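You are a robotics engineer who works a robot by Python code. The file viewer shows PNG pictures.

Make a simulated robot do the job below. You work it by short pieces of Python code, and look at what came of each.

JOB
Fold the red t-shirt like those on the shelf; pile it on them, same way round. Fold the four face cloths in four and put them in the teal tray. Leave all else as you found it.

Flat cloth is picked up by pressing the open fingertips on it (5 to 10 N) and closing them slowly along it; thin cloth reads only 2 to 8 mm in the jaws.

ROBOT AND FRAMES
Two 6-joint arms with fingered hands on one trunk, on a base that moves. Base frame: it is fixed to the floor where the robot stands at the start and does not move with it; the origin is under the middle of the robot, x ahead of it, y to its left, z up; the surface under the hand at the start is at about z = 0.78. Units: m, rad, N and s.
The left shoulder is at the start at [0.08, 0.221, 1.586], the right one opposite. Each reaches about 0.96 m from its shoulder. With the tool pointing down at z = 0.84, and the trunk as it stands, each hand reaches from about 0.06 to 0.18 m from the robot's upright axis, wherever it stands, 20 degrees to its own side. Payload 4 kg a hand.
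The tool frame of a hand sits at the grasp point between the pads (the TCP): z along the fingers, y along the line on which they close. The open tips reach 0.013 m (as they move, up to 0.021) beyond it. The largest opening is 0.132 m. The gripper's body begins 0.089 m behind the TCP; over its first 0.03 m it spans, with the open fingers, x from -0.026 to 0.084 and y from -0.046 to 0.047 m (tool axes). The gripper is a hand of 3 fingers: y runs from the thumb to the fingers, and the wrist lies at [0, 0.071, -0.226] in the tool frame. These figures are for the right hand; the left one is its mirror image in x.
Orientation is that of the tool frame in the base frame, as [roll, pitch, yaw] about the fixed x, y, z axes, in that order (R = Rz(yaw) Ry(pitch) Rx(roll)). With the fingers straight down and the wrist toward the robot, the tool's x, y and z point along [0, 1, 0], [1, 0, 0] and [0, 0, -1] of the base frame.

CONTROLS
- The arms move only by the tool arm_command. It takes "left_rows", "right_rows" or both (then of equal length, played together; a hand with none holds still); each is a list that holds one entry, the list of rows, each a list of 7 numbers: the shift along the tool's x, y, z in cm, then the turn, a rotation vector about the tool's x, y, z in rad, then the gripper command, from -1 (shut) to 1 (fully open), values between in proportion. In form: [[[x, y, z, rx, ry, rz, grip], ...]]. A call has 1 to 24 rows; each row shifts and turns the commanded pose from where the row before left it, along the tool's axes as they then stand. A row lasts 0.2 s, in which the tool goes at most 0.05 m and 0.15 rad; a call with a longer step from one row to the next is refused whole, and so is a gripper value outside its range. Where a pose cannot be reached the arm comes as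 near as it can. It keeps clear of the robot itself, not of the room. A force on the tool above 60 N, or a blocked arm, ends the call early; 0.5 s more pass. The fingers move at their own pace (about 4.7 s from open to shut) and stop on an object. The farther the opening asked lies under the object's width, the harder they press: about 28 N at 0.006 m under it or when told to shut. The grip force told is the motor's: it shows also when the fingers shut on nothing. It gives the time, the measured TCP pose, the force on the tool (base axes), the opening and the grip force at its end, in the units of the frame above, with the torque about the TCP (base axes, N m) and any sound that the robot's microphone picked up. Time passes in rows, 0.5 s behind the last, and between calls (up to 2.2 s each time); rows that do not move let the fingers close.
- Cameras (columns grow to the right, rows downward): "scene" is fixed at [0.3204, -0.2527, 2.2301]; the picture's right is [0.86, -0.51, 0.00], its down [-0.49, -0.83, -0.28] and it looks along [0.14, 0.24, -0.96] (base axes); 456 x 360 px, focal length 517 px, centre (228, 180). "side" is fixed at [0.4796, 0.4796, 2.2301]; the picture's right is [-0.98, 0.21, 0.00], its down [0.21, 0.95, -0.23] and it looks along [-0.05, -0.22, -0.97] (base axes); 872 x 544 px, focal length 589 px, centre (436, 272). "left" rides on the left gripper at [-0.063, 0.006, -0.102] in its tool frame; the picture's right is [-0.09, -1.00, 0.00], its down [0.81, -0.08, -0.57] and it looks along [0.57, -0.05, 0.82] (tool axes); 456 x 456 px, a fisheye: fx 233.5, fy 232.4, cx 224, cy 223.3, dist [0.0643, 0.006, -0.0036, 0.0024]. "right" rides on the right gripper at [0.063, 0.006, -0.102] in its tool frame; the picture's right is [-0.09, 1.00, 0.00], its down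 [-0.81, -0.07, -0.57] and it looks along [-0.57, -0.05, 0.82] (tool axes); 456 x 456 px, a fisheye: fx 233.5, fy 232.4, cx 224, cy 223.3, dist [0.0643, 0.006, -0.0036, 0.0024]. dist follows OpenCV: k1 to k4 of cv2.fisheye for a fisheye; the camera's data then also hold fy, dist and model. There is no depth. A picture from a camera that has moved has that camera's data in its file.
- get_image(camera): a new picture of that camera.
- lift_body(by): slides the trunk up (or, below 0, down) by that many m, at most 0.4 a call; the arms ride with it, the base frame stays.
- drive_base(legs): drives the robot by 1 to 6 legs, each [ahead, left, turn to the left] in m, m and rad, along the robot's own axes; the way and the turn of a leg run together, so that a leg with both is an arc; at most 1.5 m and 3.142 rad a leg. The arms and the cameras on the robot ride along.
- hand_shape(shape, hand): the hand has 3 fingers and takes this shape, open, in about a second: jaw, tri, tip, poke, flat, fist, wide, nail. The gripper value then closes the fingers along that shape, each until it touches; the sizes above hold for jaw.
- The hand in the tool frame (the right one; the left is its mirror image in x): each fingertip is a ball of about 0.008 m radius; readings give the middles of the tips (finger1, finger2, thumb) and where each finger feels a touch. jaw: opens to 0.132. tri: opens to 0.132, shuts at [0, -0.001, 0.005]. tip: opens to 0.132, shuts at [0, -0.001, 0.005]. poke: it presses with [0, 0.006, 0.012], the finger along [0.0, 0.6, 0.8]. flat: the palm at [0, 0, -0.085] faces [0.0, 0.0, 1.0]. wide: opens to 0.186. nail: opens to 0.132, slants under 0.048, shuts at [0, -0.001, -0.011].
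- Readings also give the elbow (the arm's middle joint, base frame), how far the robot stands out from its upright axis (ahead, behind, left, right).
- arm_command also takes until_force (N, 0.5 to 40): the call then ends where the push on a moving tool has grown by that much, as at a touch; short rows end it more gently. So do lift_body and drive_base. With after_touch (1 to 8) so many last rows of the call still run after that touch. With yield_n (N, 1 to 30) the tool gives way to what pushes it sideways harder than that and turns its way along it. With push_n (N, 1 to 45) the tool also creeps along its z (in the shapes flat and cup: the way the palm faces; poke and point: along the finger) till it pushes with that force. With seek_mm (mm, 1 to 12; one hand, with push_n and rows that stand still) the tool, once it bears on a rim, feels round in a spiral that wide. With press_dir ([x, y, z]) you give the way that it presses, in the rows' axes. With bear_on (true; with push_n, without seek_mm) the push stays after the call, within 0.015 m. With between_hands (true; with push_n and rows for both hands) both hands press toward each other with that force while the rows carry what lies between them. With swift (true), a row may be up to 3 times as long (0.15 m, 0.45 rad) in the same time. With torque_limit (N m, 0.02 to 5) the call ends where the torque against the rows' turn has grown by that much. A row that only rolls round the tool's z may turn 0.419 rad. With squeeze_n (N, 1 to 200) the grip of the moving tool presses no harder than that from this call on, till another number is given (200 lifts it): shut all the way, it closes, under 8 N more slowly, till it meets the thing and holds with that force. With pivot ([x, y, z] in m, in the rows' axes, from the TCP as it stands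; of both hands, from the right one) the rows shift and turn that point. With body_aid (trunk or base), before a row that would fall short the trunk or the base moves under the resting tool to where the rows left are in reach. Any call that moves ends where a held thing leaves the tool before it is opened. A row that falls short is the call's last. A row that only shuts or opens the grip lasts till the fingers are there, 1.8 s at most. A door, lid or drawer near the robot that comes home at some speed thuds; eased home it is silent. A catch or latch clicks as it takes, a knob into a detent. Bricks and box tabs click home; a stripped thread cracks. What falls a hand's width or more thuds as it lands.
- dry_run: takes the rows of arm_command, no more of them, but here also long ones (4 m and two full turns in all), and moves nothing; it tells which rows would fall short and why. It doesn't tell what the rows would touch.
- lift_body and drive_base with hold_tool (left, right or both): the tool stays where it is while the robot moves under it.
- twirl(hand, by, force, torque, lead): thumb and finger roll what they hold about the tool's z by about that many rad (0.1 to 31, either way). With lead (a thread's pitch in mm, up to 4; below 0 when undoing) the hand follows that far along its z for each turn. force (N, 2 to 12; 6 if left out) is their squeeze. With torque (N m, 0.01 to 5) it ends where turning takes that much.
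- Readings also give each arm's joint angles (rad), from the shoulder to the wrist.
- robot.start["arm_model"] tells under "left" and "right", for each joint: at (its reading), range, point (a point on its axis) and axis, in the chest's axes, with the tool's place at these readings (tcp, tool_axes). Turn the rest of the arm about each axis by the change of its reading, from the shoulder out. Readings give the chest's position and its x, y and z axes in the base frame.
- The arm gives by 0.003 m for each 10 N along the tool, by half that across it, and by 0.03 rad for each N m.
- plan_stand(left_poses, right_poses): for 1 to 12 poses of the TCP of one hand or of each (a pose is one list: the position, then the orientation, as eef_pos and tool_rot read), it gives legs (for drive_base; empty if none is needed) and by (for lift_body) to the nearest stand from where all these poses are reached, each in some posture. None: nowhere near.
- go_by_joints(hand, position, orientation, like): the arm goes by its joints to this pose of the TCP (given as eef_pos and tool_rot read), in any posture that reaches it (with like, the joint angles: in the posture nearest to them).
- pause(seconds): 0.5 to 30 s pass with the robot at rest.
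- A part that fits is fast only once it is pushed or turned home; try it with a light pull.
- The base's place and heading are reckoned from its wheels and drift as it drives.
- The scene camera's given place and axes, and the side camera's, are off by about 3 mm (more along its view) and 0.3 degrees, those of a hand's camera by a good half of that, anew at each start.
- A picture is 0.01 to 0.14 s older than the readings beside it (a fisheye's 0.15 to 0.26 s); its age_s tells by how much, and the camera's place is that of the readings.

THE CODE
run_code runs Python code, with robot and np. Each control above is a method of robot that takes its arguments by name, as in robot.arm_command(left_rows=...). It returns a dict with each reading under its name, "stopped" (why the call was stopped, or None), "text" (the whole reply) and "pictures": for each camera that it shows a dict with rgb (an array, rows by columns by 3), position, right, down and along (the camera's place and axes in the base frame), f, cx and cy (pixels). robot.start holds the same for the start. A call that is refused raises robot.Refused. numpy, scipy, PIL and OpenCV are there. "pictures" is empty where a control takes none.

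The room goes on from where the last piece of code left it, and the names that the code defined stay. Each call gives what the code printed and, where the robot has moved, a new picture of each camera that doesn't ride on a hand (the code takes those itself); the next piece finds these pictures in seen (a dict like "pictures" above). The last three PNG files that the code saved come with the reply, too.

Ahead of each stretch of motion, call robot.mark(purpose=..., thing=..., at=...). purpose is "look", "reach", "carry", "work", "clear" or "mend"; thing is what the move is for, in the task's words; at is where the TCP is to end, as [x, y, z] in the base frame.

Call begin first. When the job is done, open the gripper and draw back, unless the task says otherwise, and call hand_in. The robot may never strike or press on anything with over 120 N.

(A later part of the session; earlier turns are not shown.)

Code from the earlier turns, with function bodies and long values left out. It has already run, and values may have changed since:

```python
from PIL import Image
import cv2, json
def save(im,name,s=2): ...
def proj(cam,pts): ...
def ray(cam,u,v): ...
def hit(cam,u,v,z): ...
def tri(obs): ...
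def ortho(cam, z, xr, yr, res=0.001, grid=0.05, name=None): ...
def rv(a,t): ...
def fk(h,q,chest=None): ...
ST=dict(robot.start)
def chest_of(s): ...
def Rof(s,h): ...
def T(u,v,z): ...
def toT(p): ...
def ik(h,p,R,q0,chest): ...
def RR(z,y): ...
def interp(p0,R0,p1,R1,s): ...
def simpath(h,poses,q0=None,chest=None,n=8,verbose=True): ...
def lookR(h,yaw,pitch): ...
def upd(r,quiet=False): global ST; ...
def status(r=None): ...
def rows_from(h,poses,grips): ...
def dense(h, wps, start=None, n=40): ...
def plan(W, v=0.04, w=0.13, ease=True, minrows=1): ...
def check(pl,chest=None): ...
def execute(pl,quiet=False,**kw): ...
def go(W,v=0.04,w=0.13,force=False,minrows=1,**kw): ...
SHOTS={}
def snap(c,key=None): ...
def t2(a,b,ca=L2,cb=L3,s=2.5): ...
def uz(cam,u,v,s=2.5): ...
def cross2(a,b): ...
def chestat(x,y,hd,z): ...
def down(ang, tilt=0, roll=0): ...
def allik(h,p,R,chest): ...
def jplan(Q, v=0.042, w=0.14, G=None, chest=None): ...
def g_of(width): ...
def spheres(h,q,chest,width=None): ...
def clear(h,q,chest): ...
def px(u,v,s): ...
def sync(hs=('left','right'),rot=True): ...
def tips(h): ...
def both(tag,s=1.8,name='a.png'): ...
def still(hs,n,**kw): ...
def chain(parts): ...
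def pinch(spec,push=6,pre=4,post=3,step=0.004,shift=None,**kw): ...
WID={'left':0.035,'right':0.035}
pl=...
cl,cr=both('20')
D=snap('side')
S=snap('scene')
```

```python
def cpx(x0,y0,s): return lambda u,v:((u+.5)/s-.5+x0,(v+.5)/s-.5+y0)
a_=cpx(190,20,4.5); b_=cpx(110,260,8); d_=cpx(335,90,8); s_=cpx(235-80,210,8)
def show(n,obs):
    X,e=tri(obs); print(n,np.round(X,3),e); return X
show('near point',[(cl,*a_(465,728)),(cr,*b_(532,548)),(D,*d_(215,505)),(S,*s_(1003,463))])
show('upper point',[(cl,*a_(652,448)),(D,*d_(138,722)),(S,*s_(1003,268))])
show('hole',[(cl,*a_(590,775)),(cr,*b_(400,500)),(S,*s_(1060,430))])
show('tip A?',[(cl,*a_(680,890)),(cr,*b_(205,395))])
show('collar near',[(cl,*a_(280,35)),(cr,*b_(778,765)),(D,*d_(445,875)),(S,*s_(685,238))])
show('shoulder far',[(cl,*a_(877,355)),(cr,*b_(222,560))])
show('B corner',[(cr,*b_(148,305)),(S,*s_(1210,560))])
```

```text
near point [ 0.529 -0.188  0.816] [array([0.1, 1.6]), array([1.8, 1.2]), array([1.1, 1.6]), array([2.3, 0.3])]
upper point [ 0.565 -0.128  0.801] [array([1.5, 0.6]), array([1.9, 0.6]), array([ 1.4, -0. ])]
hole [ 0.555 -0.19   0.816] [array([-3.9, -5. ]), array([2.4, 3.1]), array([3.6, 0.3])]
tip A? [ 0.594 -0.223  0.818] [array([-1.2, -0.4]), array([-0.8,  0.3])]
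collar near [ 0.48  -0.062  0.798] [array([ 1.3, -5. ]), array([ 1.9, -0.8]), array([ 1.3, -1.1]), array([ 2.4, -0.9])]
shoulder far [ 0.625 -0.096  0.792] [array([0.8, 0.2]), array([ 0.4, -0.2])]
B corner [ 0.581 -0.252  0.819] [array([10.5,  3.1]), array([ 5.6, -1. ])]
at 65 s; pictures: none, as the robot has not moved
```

```python
sync(['left']); WID['left']=0.04
robot.mark(purpose='mend',thing='red t-shirt, doubled-back far sleeve',at=[0.592,-0.205,0.811])
r=go({'left':[([0.575,-0.20,0.853],down(180,roll=12),g_of(0.042)),([0.594,-0.203,0.835],down(180,roll=4)),([0.594,-0.203,0.811],down(180,roll=-3))]},v=0.03)
cl,cr=both('21')
```

```text
check left 8 rows err 0.0000 marg 0.41 jump 0.13 (0.03, 'wrist', 'shelf1') [-0.39  0.35  1.45 -0.33 -1.23 -2.59]
t=67.5 stopped=None chest z 1.342
  left [ 0.5939 -0.2038  0.8118] T [ 0.618 -0.113  0.812] dcmd [-0.1 -0.8  0.8] drot 0.003 F [-0.8, -0.5, 0.5] w 0.0407 gf 0.1 (0.04, 'wrist', 'shelf1')
  right [ 0.4697 -0.4605  0.88  ] T [ 0.533 -0.385  0.88 ] dcmd [-0.3 -0.5  0. ] drot 0.004 F [0.5, 0.0, -0.3] w 0.0313 gf 0.2 (0.061, 'wrist', 'shelf1')
at 67 s; pictures: scene, side, a.png
```

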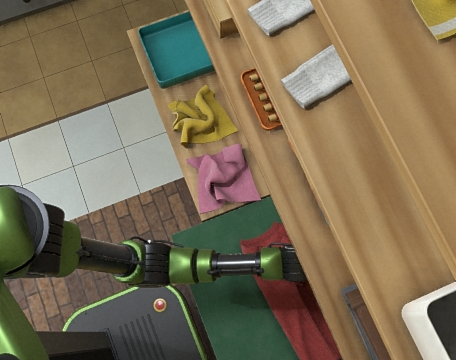

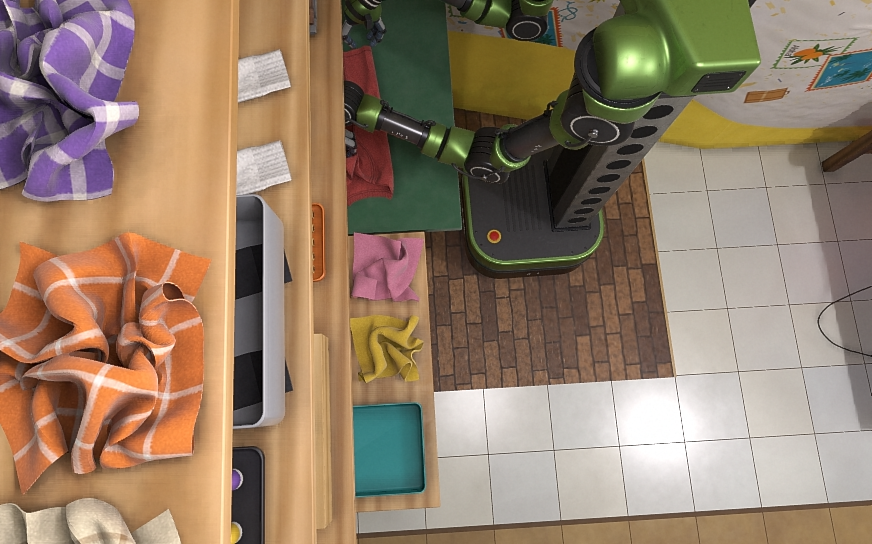

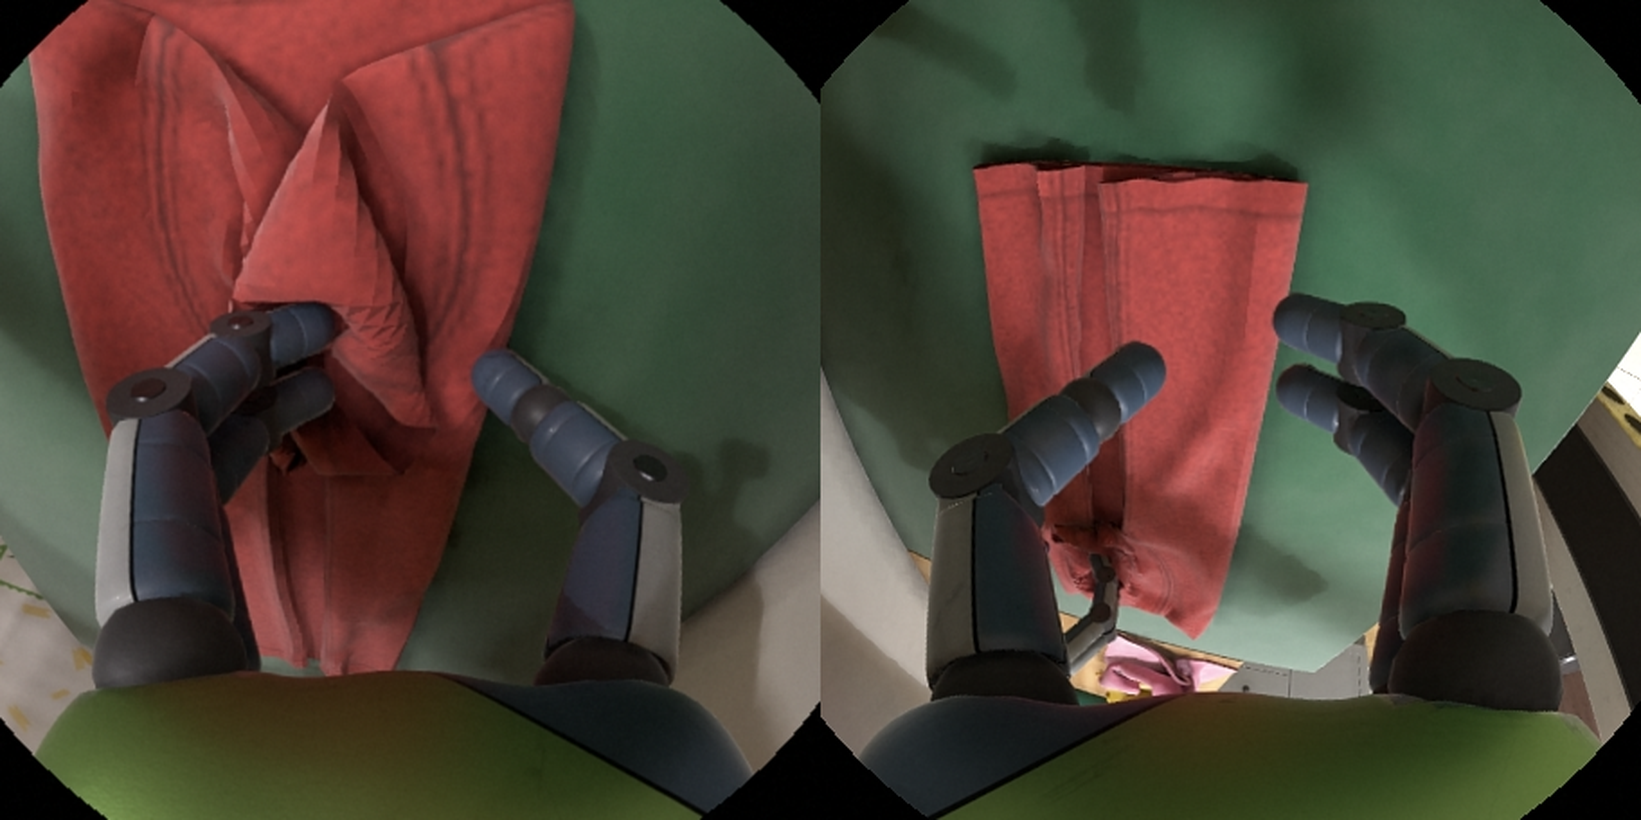

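```python
sync(['left'])
r=go({'left':[([0.594,-0.206,0.808],down(180,roll=-3))]},quiet=True)
r=pinch({'left':0.4},push=None,pre=0,post=3)
both('22',name='b.png')
if ST['left_gripper_width']>0.0015:
    r=go({'left':[([0.575,-0.202,0.830],down(180,roll=5)),([0.545,-0.192,0.835],down(180,roll=15))]},v=0.015)
    both('23');
```

```text
check left 1 rows err 0.0000 marg 0.42 jump 0.02 (0.044, 'wrist', 'shelf1') [-0.4   0.35  1.43 -0.33 -1.23 -2.59]
t=72.4 stopped=None chest z 1.342
  left [ 0.5872 -0.2065  0.8074] T [ 0.611 -0.116  0.807] dcmd [0. 0. 0.] drot 0.003 F [-0.5, -0.4, 0.1] w 0.0068 gf 27.9 (0.044, 'wrist', 'shelf1')
  right [ 0.4699 -0.4606  0.8799] T [ 0.533 -0.385  0.88 ] dcmd [-0.1 -0.6 -0.1] drot 0.004 F [0.7, 0.1, -0.4] w 0.0313 gf 0.1 (0.061, 'wrist', 'shelf1')
left [[-0.0118, 0.0089, 0.0029], [0.0114, 0.0043, 0.0023], [0.0001, -0.0046, -0.0003]]
check left 5 rows err 0.0000 marg 0.43 jump 0.10 (0.039, 'wrist', 'shelf1') [-0.51  0.07  1.8  -0.59 -1.1  -2.43]
t=74.0 stopped=None chest z 1.342
  left [ 0.5446 -0.1918  0.8354] T [ 0.567 -0.108  0.835] dcmd [-0.4  0.2  0.4] drot 0.002 F [-0.5, -1.8, -1.5] w 0.0068 gf 27.8 (0.09, 'wrist', 'shelf1')
  right [ 0.4701 -0.4606  0.8798] T [ 0.534 -0.385  0.88 ] dcmd [ 0.1 -0.6 -0.2] drot 0.004 F [1.0, 0.1, -0.1] w 0.0313 gf 0.1 (0.061, 'wrist', 'shelf1')
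at 74 s; pictures: scene, side, b.png, a.png
```

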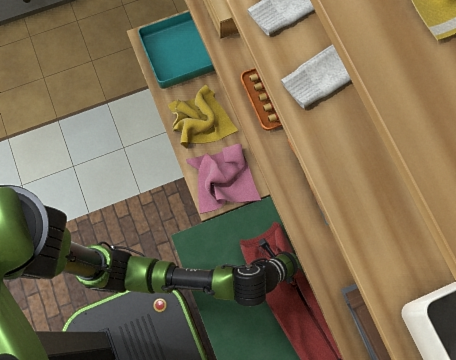

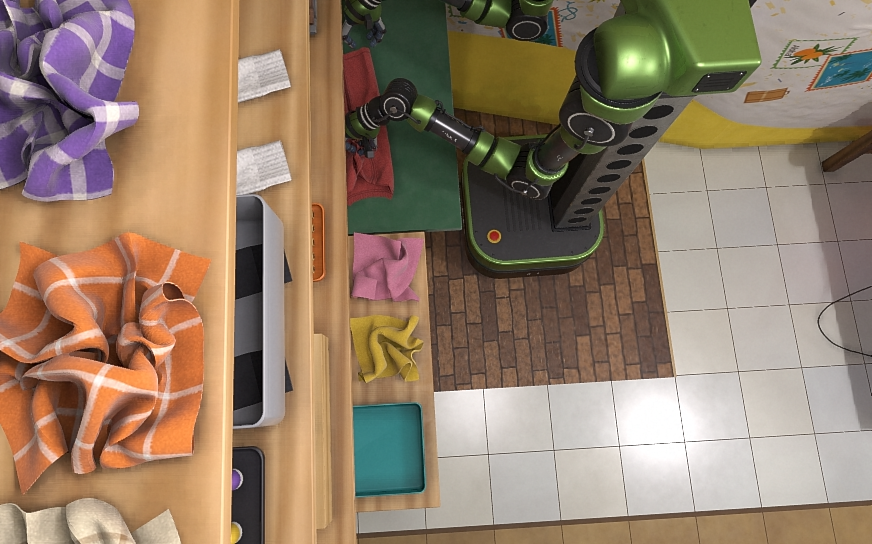

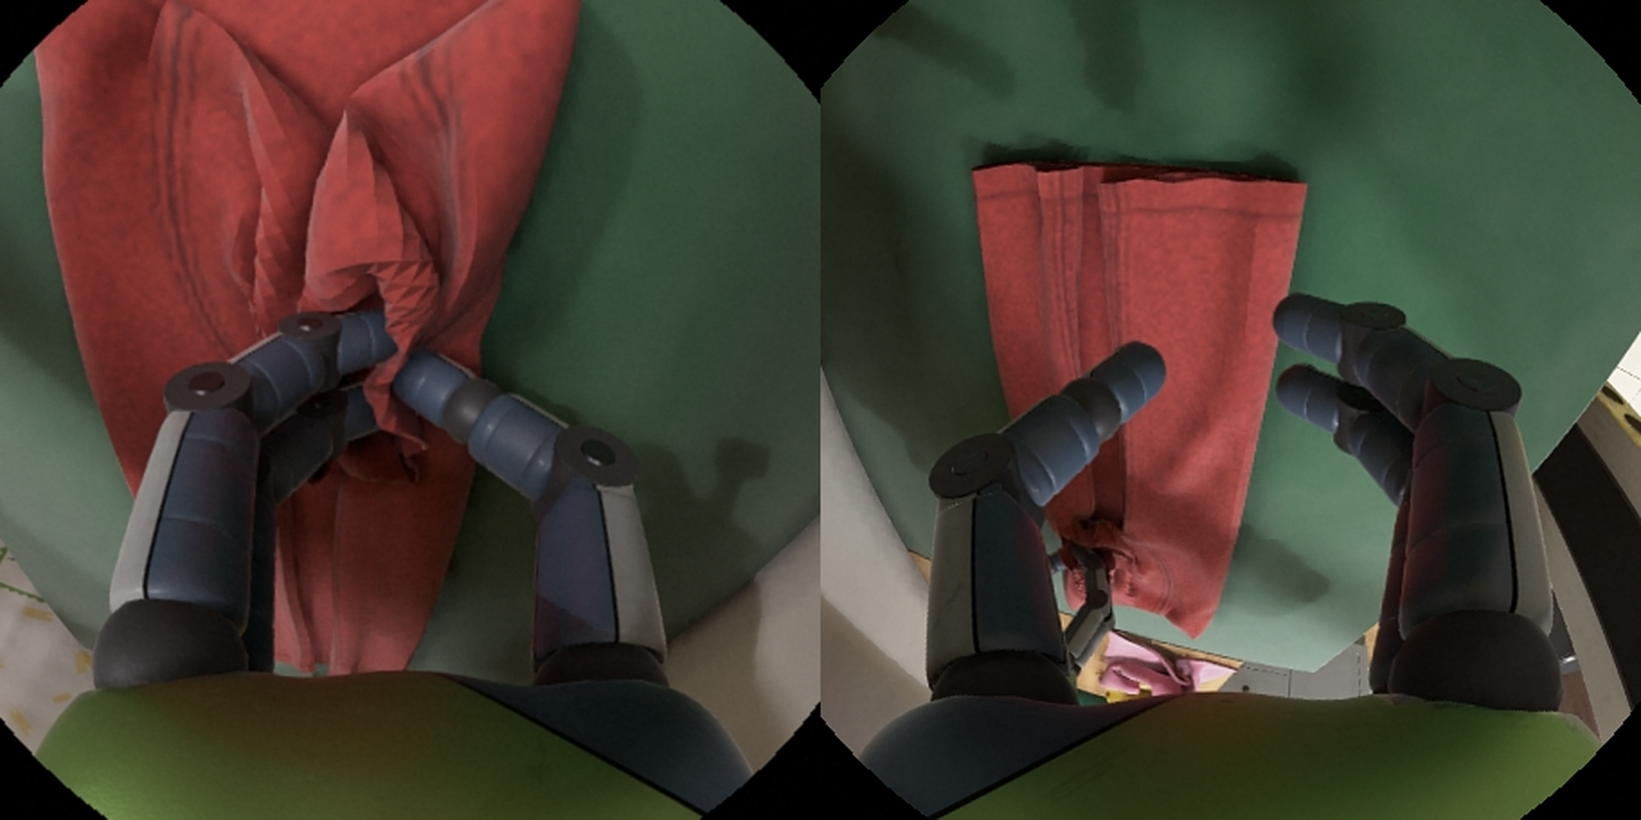

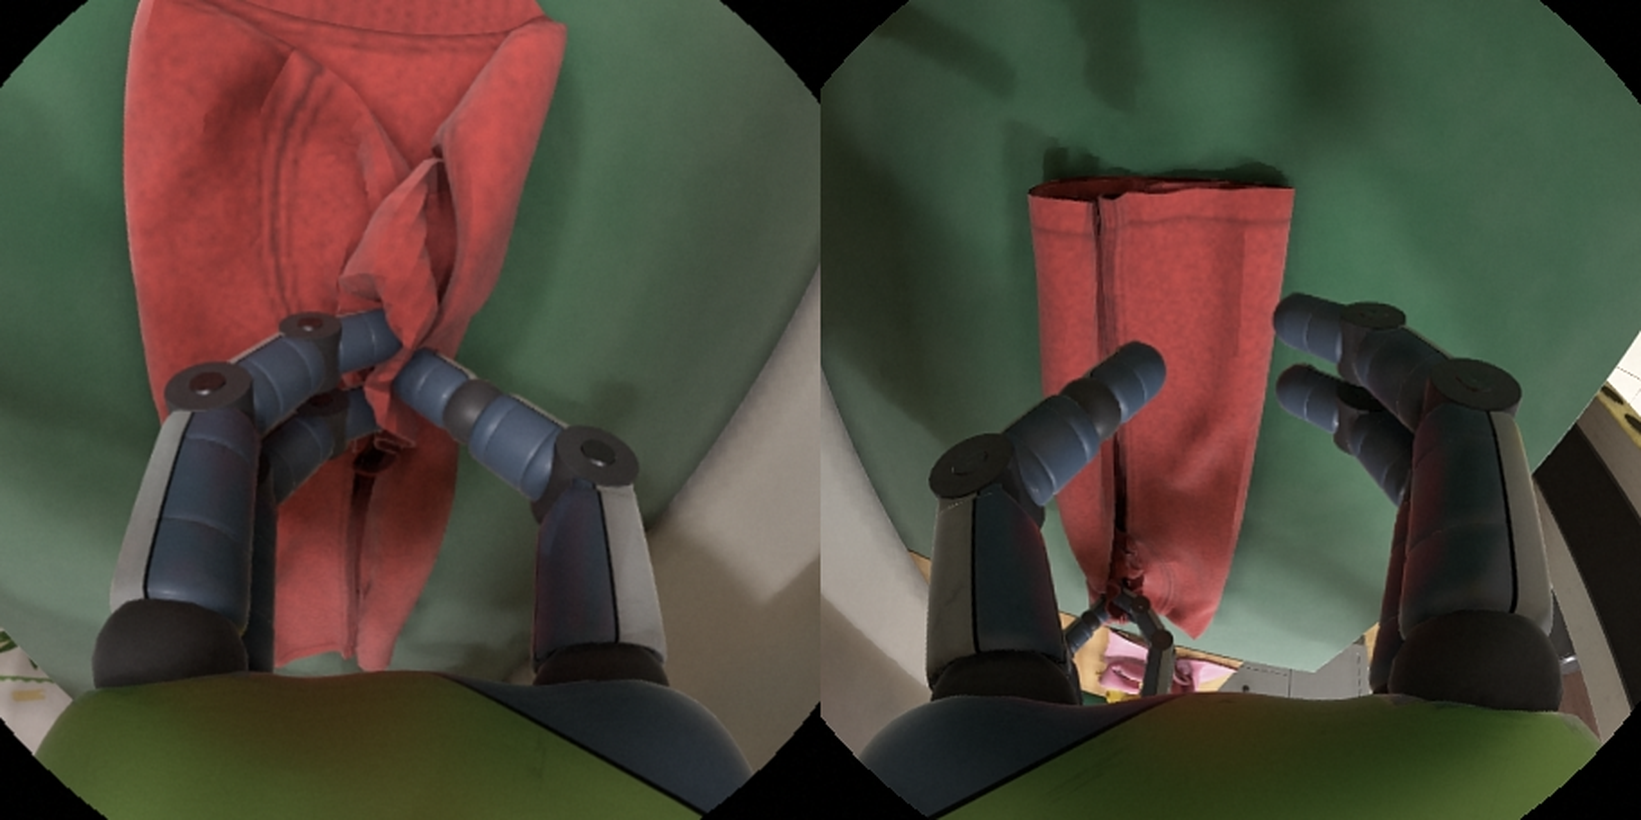

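```python
cl,cr=SHOTS['L23'],SHOTS['R23']
Image.fromarray(np.hstack([ortho(cl,0.787,(0.38,0.72),(-0.55,0.0),0.0007,0.05),ortho(cr,0.787,(0.38,0.72),(-0.55,0.0),0.0007,0.05)])).save('c.png')
save(cl['rgb'][0:300,130:330],'a.png',4)
save(cr['rgb'][260:380,110:240],'b.png',8)
```

```text
at 74 s; pictures: c.png, a.png, b.png
```

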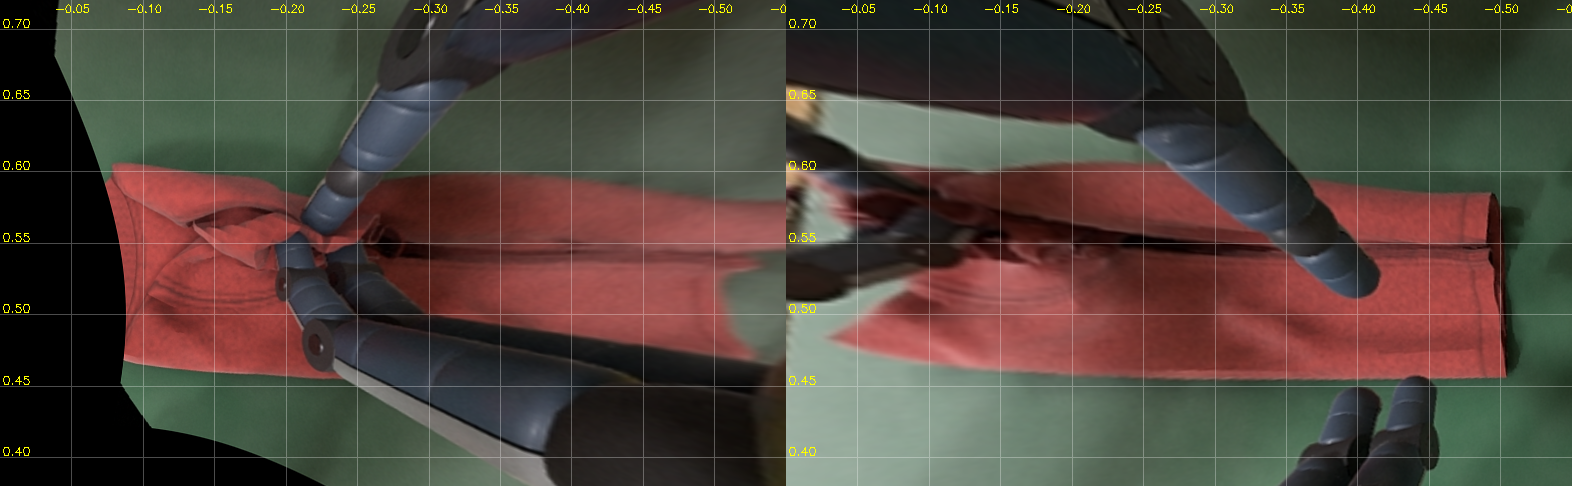

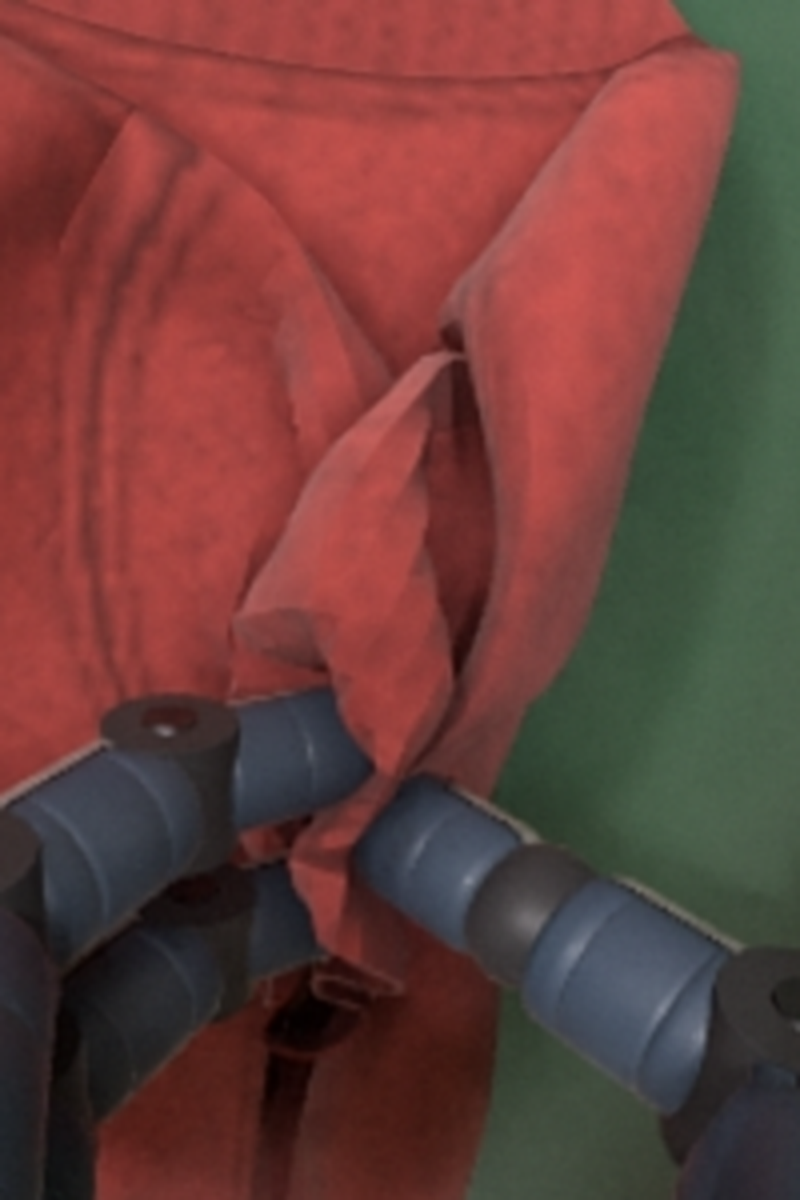

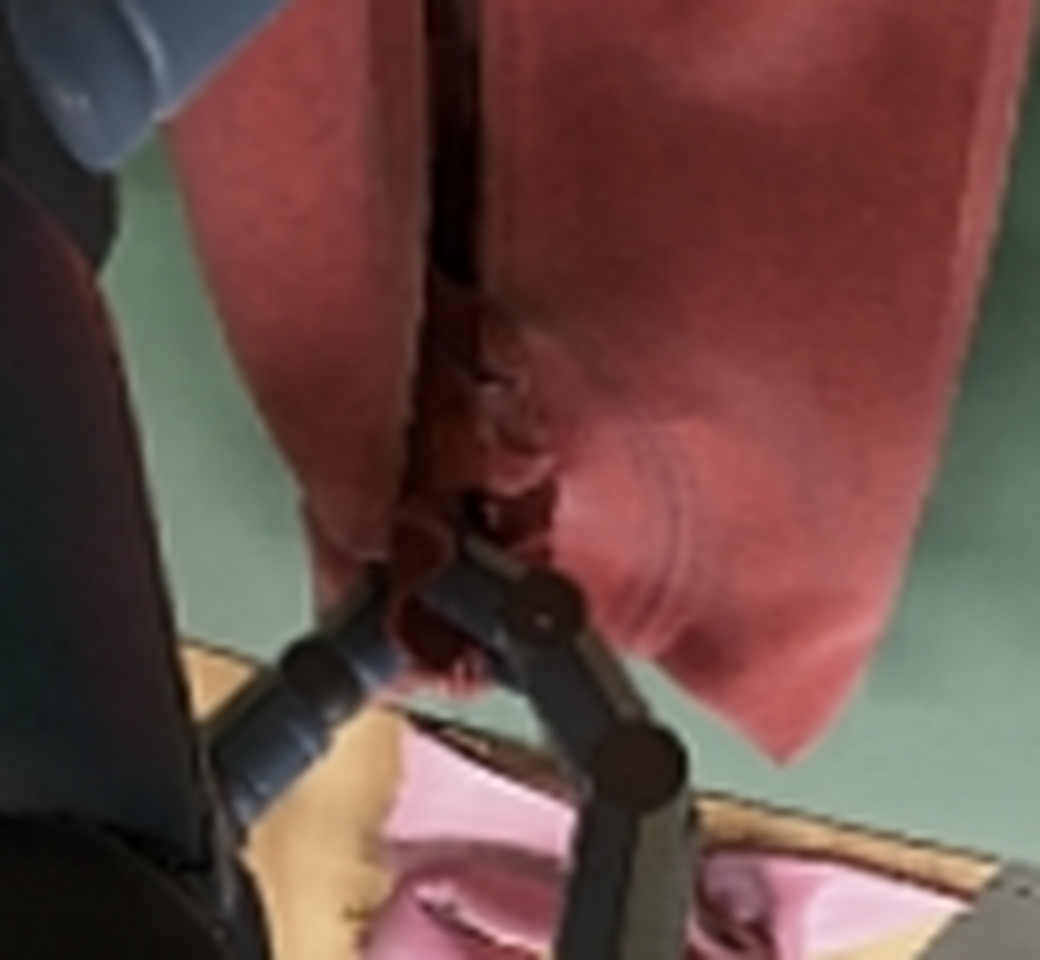

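```python
sync(['left'])
robot.mark(purpose='mend',thing='red t-shirt, far fold that rolled in',at=[0.625,-0.205,0.802])
r=go({'left':[([0.585,-0.202,0.826],down(180,roll=6)),([0.626,-0.206,0.803],down(180,roll=-4))]},v=0.022)
cl,cr=both('24')
Image.fromarray(np.hstack([ortho(cl,0.787,(0.38,0.72),(-0.55,0.0),0.0007,0.05),ortho(cr,0.787,(0.38,0.72),(-0.55,0.0),0.0007,0.05)])).save('c.png')
```

```text
check left 6 rows err 0.0000 marg 0.40 jump 0.13 (0.041, 'wrist', 'shelf1') [-0.36  0.44  1.28 -0.31 -1.17 -2.6 ]
t=75.7 stopped=None chest z 1.342
  left [ 0.6256 -0.2058  0.8027] T [ 0.649 -0.11   0.803] dcmd [-0.4  0.2 -0.3] drot 0.005 F [-2.0, -0.2, 0.9] w 0.0065 gf 27.9 (0.047, 'wrist', 'shelf1')
  right [ 0.4696 -0.4605  0.88  ] T [ 0.533 -0.385  0.88 ] dcmd [-0.4 -0.5  0. ] drot 0.004 F [0.6, 0.0, -0.2] w 0.0313 gf 0.0 (0.062, 'wrist', 'shelf1')
at 76 s; pictures: scene, side, a.png, c.png
```

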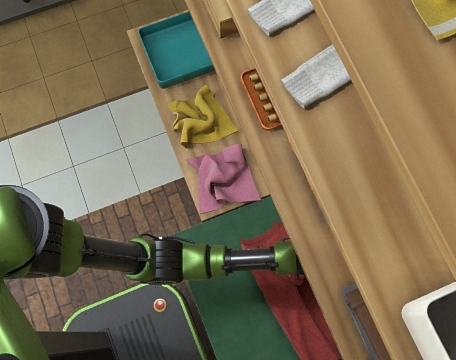

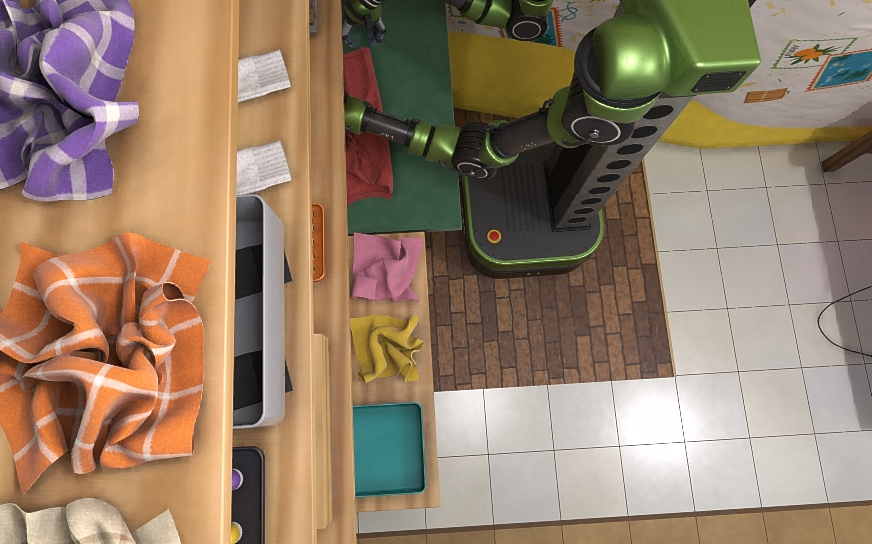

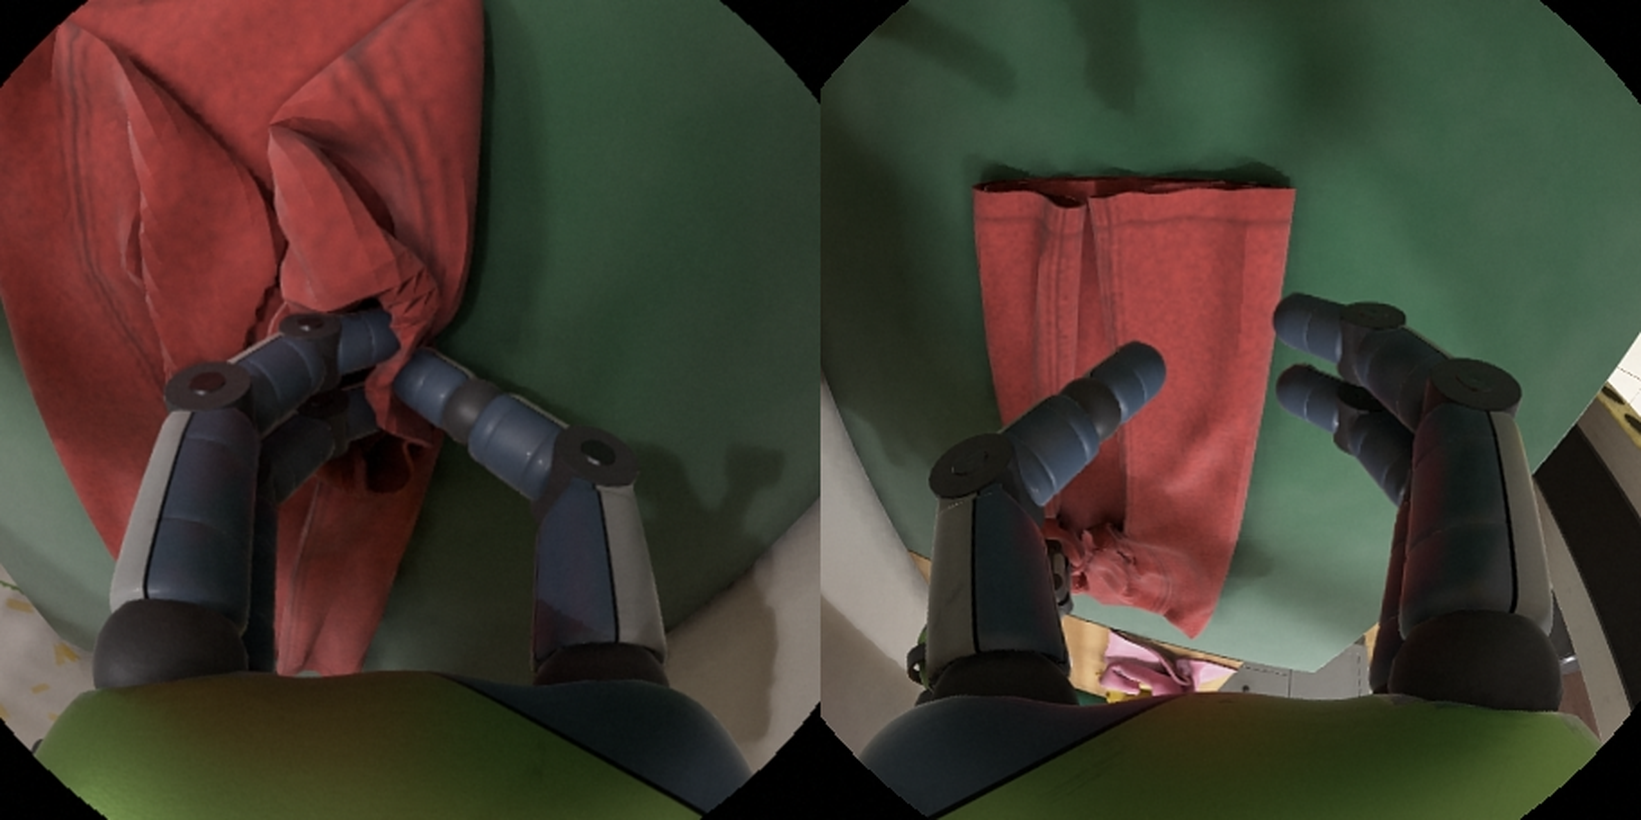

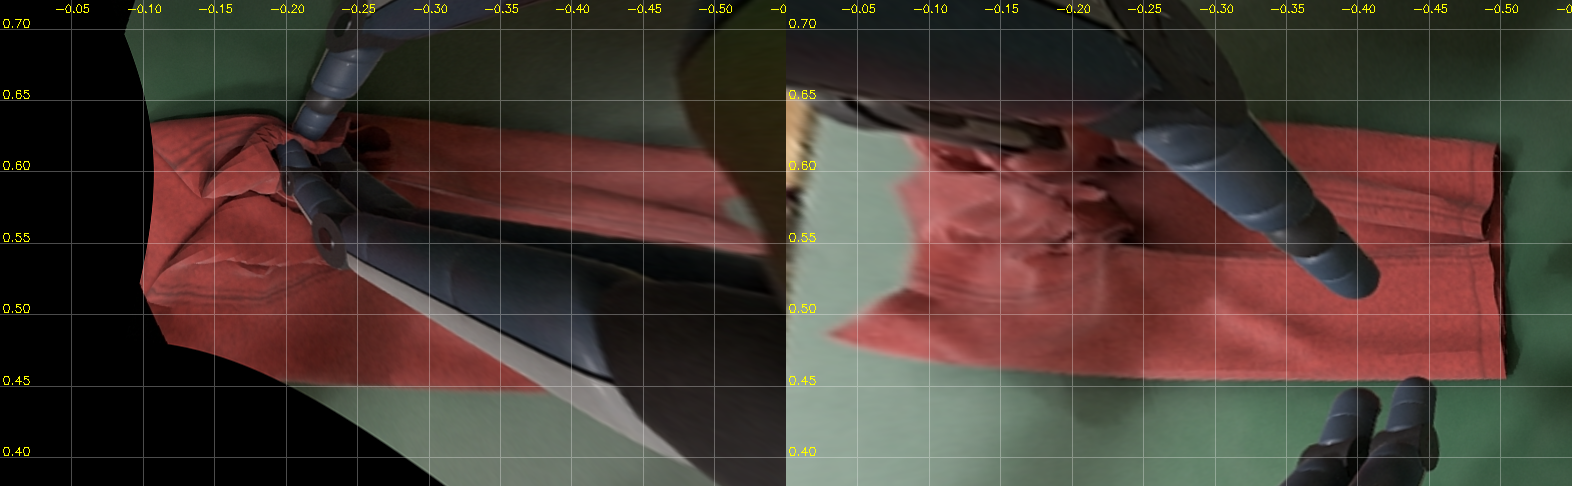

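```python
sync(['left']); WID['left']=0.04
robot.mark(purpose='clear',thing='red t-shirt, sides folded in',at=[0.50,-0.13,0.88])
pl=chain([({'left':[([0.612,-0.206,0.807],down(180,roll=-2),g_of(0.036))]},dict(minrows=7,ease=False)),
          ({'left':[([0.604,-0.206,0.842],down(180,roll=8)),([0.50,-0.13,0.885],down(200,roll=12))]},dict(v=0.03))])
if check(pl): r=execute(pl)
cl,cr=both('25')
Image.fromarray(np.hstack([ortho(cl,0.789,(0.38,0.72),(-0.55,0.0),0.0007,0.05),ortho(cr,0.789,(0.38,0.72),(-0.55,0.0),0.0007,0.05)])).save('c.png')
save(cr['rgb'][260:380,110:240],'b.png',8)
```

```text
check left 14 rows err 0.0000 marg 0.40 jump 0.14 (0.027, 'wrist', 'shelf1') [-0.51  0.02  2.03 -0.73 -1.47 -2.3 ]
t=79.1 stopped=None chest z 1.342
  left [ 0.4996 -0.1301  0.8845] T [ 0.513 -0.054  0.884] dcmd [-0.4 -0.1 -0.5] drot 0.006 F [-0.5, -1.2, -1.4] w 0.0349 gf 0.1 (0.084, 'palm', 'shelf1')
  right [ 0.47   -0.4604  0.8799] T [ 0.534 -0.385  0.88 ] dcmd [ 0.  -0.4 -0.1] drot 0.004 F [0.7, 0.9, -0.2] w 0.0313 gf 0.1 (0.061, 'wrist', 'shelf1')
at 79 s; pictures: scene, side, a.png, c.png, b.png
```

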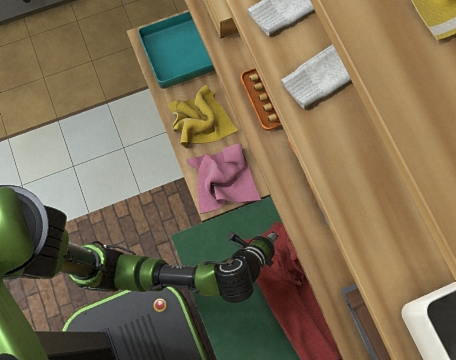

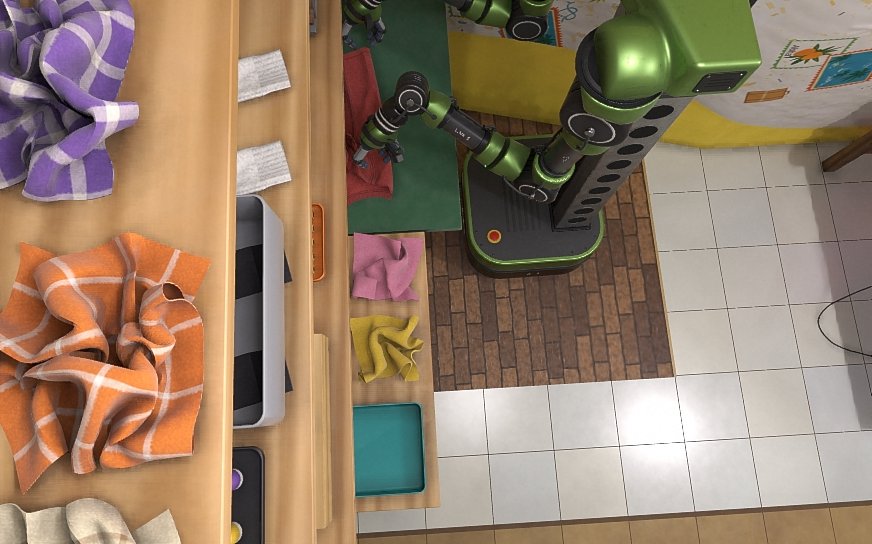

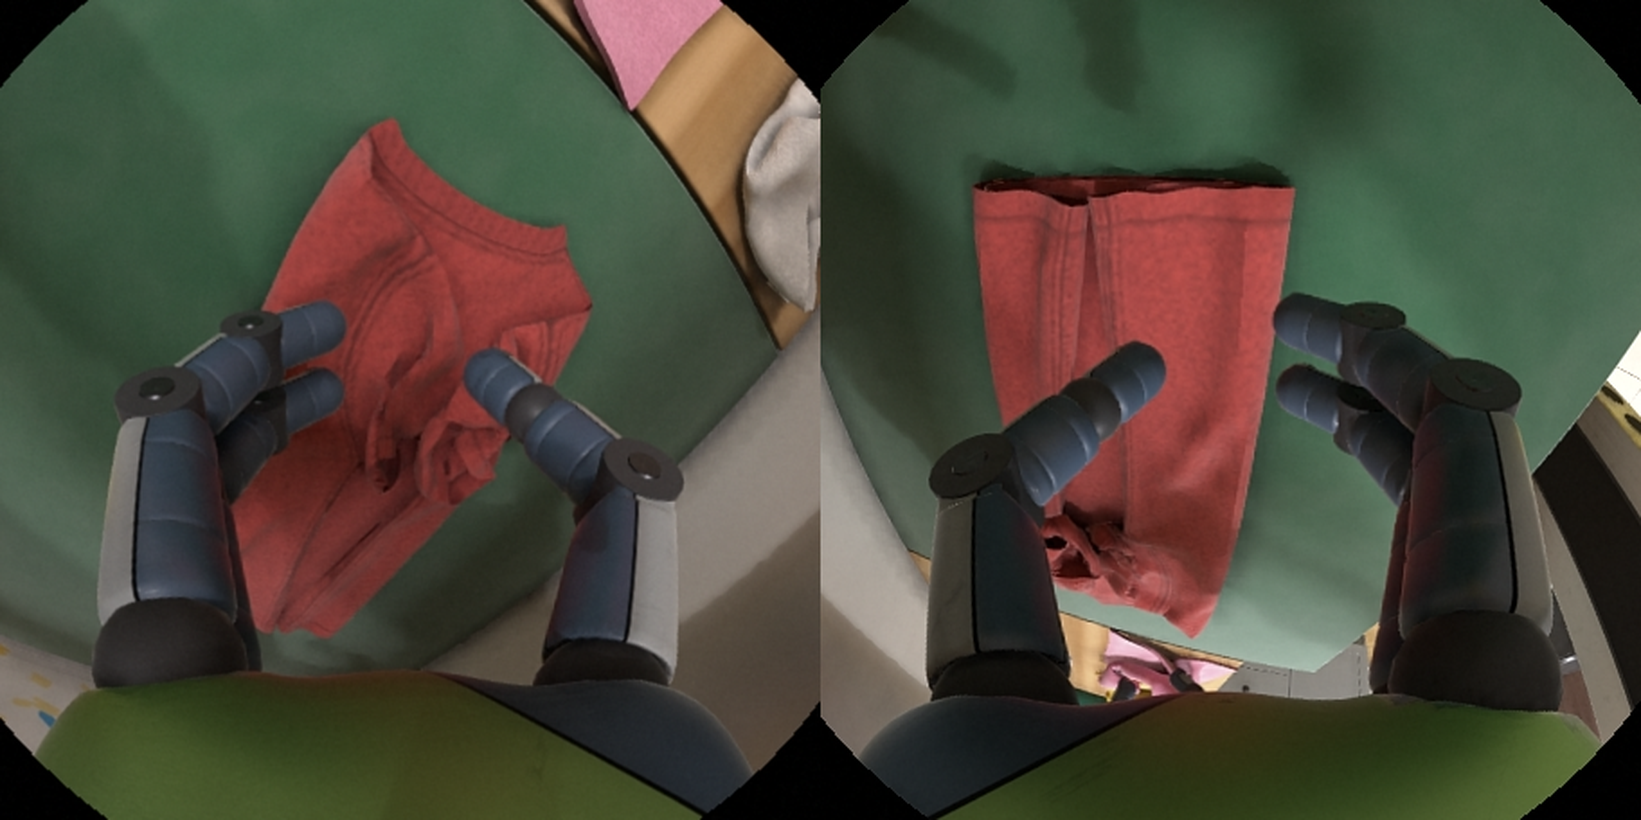

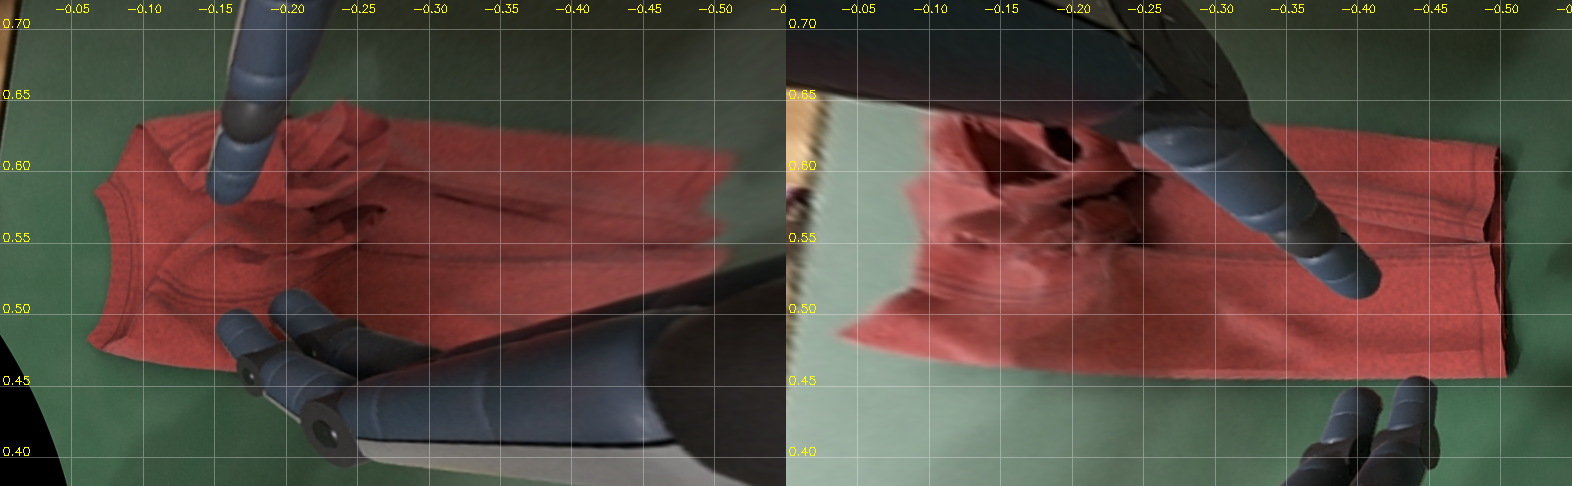

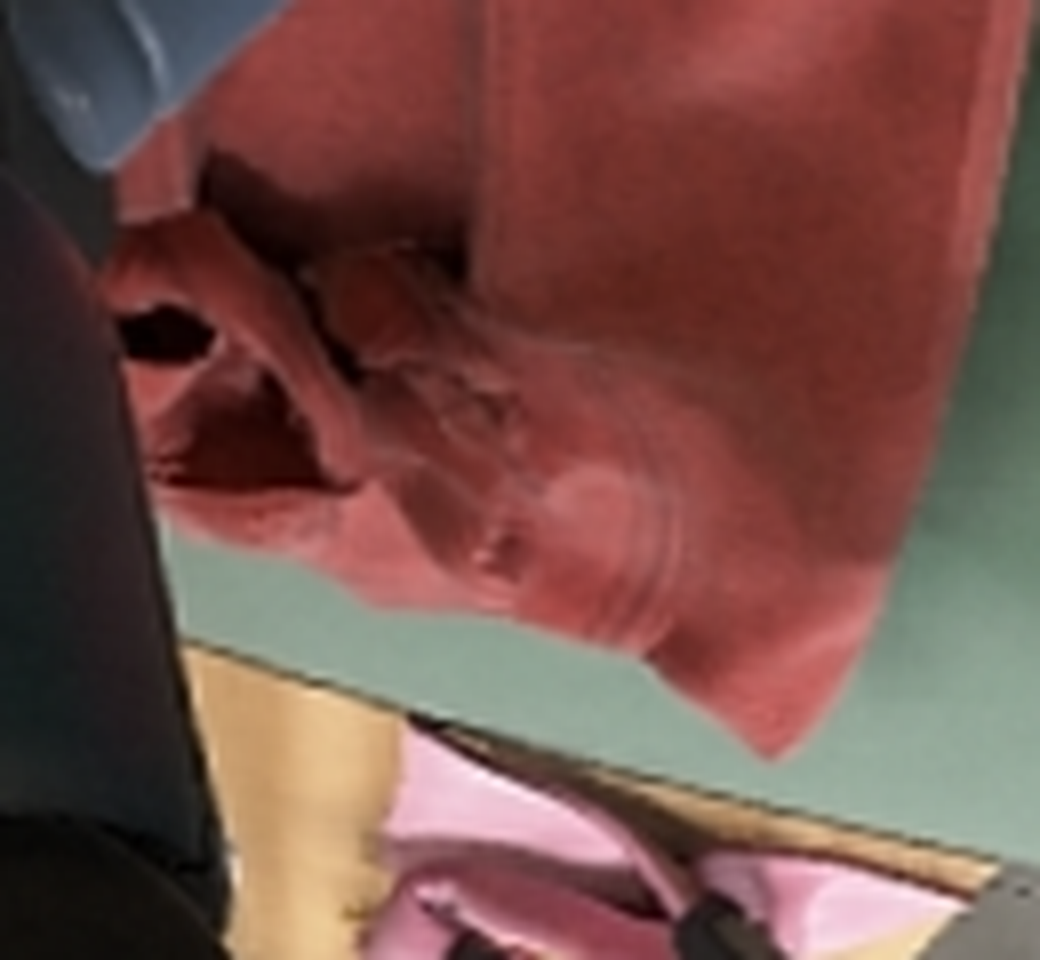

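```python
save(cl['rgb'][160:310,190:340],'a.png',7)
save(SHOTS['L24']['rgb'][60:290,120:290],'b.png',4)
a_=cpx(190,160,7); b_=cpx(110,260,8)
def epi(cA,uv,cB,zs):
    return [(z,np.round(hit(cA,*uv,z)[:2],3),np.round(proj(cB,hit(cA,*uv,z)),1)) for z in zs]
im=np.array(Image.fromarray(cl['rgb'][160:310,190:340]).resize((1050,1050),Image.LANCZOS))
for k,uvb in enumerate([(360,470),(205,210),(105,280),(150,475),(165,335),(310,270)]):
    for z in [0.79,0.80,0.81,0.82]:
        p=proj(cl,hit(cr,*b_(*uvb),z)); c=(int((p[0]-190+.5)*7),int((p[1]-160+.5)*7))
        cv2.circle(im,c,3,(255,255,0),-1); cv2.putText(im,'%d:%d'%(k,round(z*100)),(c[0]+4,c[1]),cv2.FONT_HERSHEY_SIMPLEX,0.4,(255,255,255),1)
Image.fromarray(im).save('c.png')
```

```text
at 79 s; pictures: a.png, b.png, c.png
```

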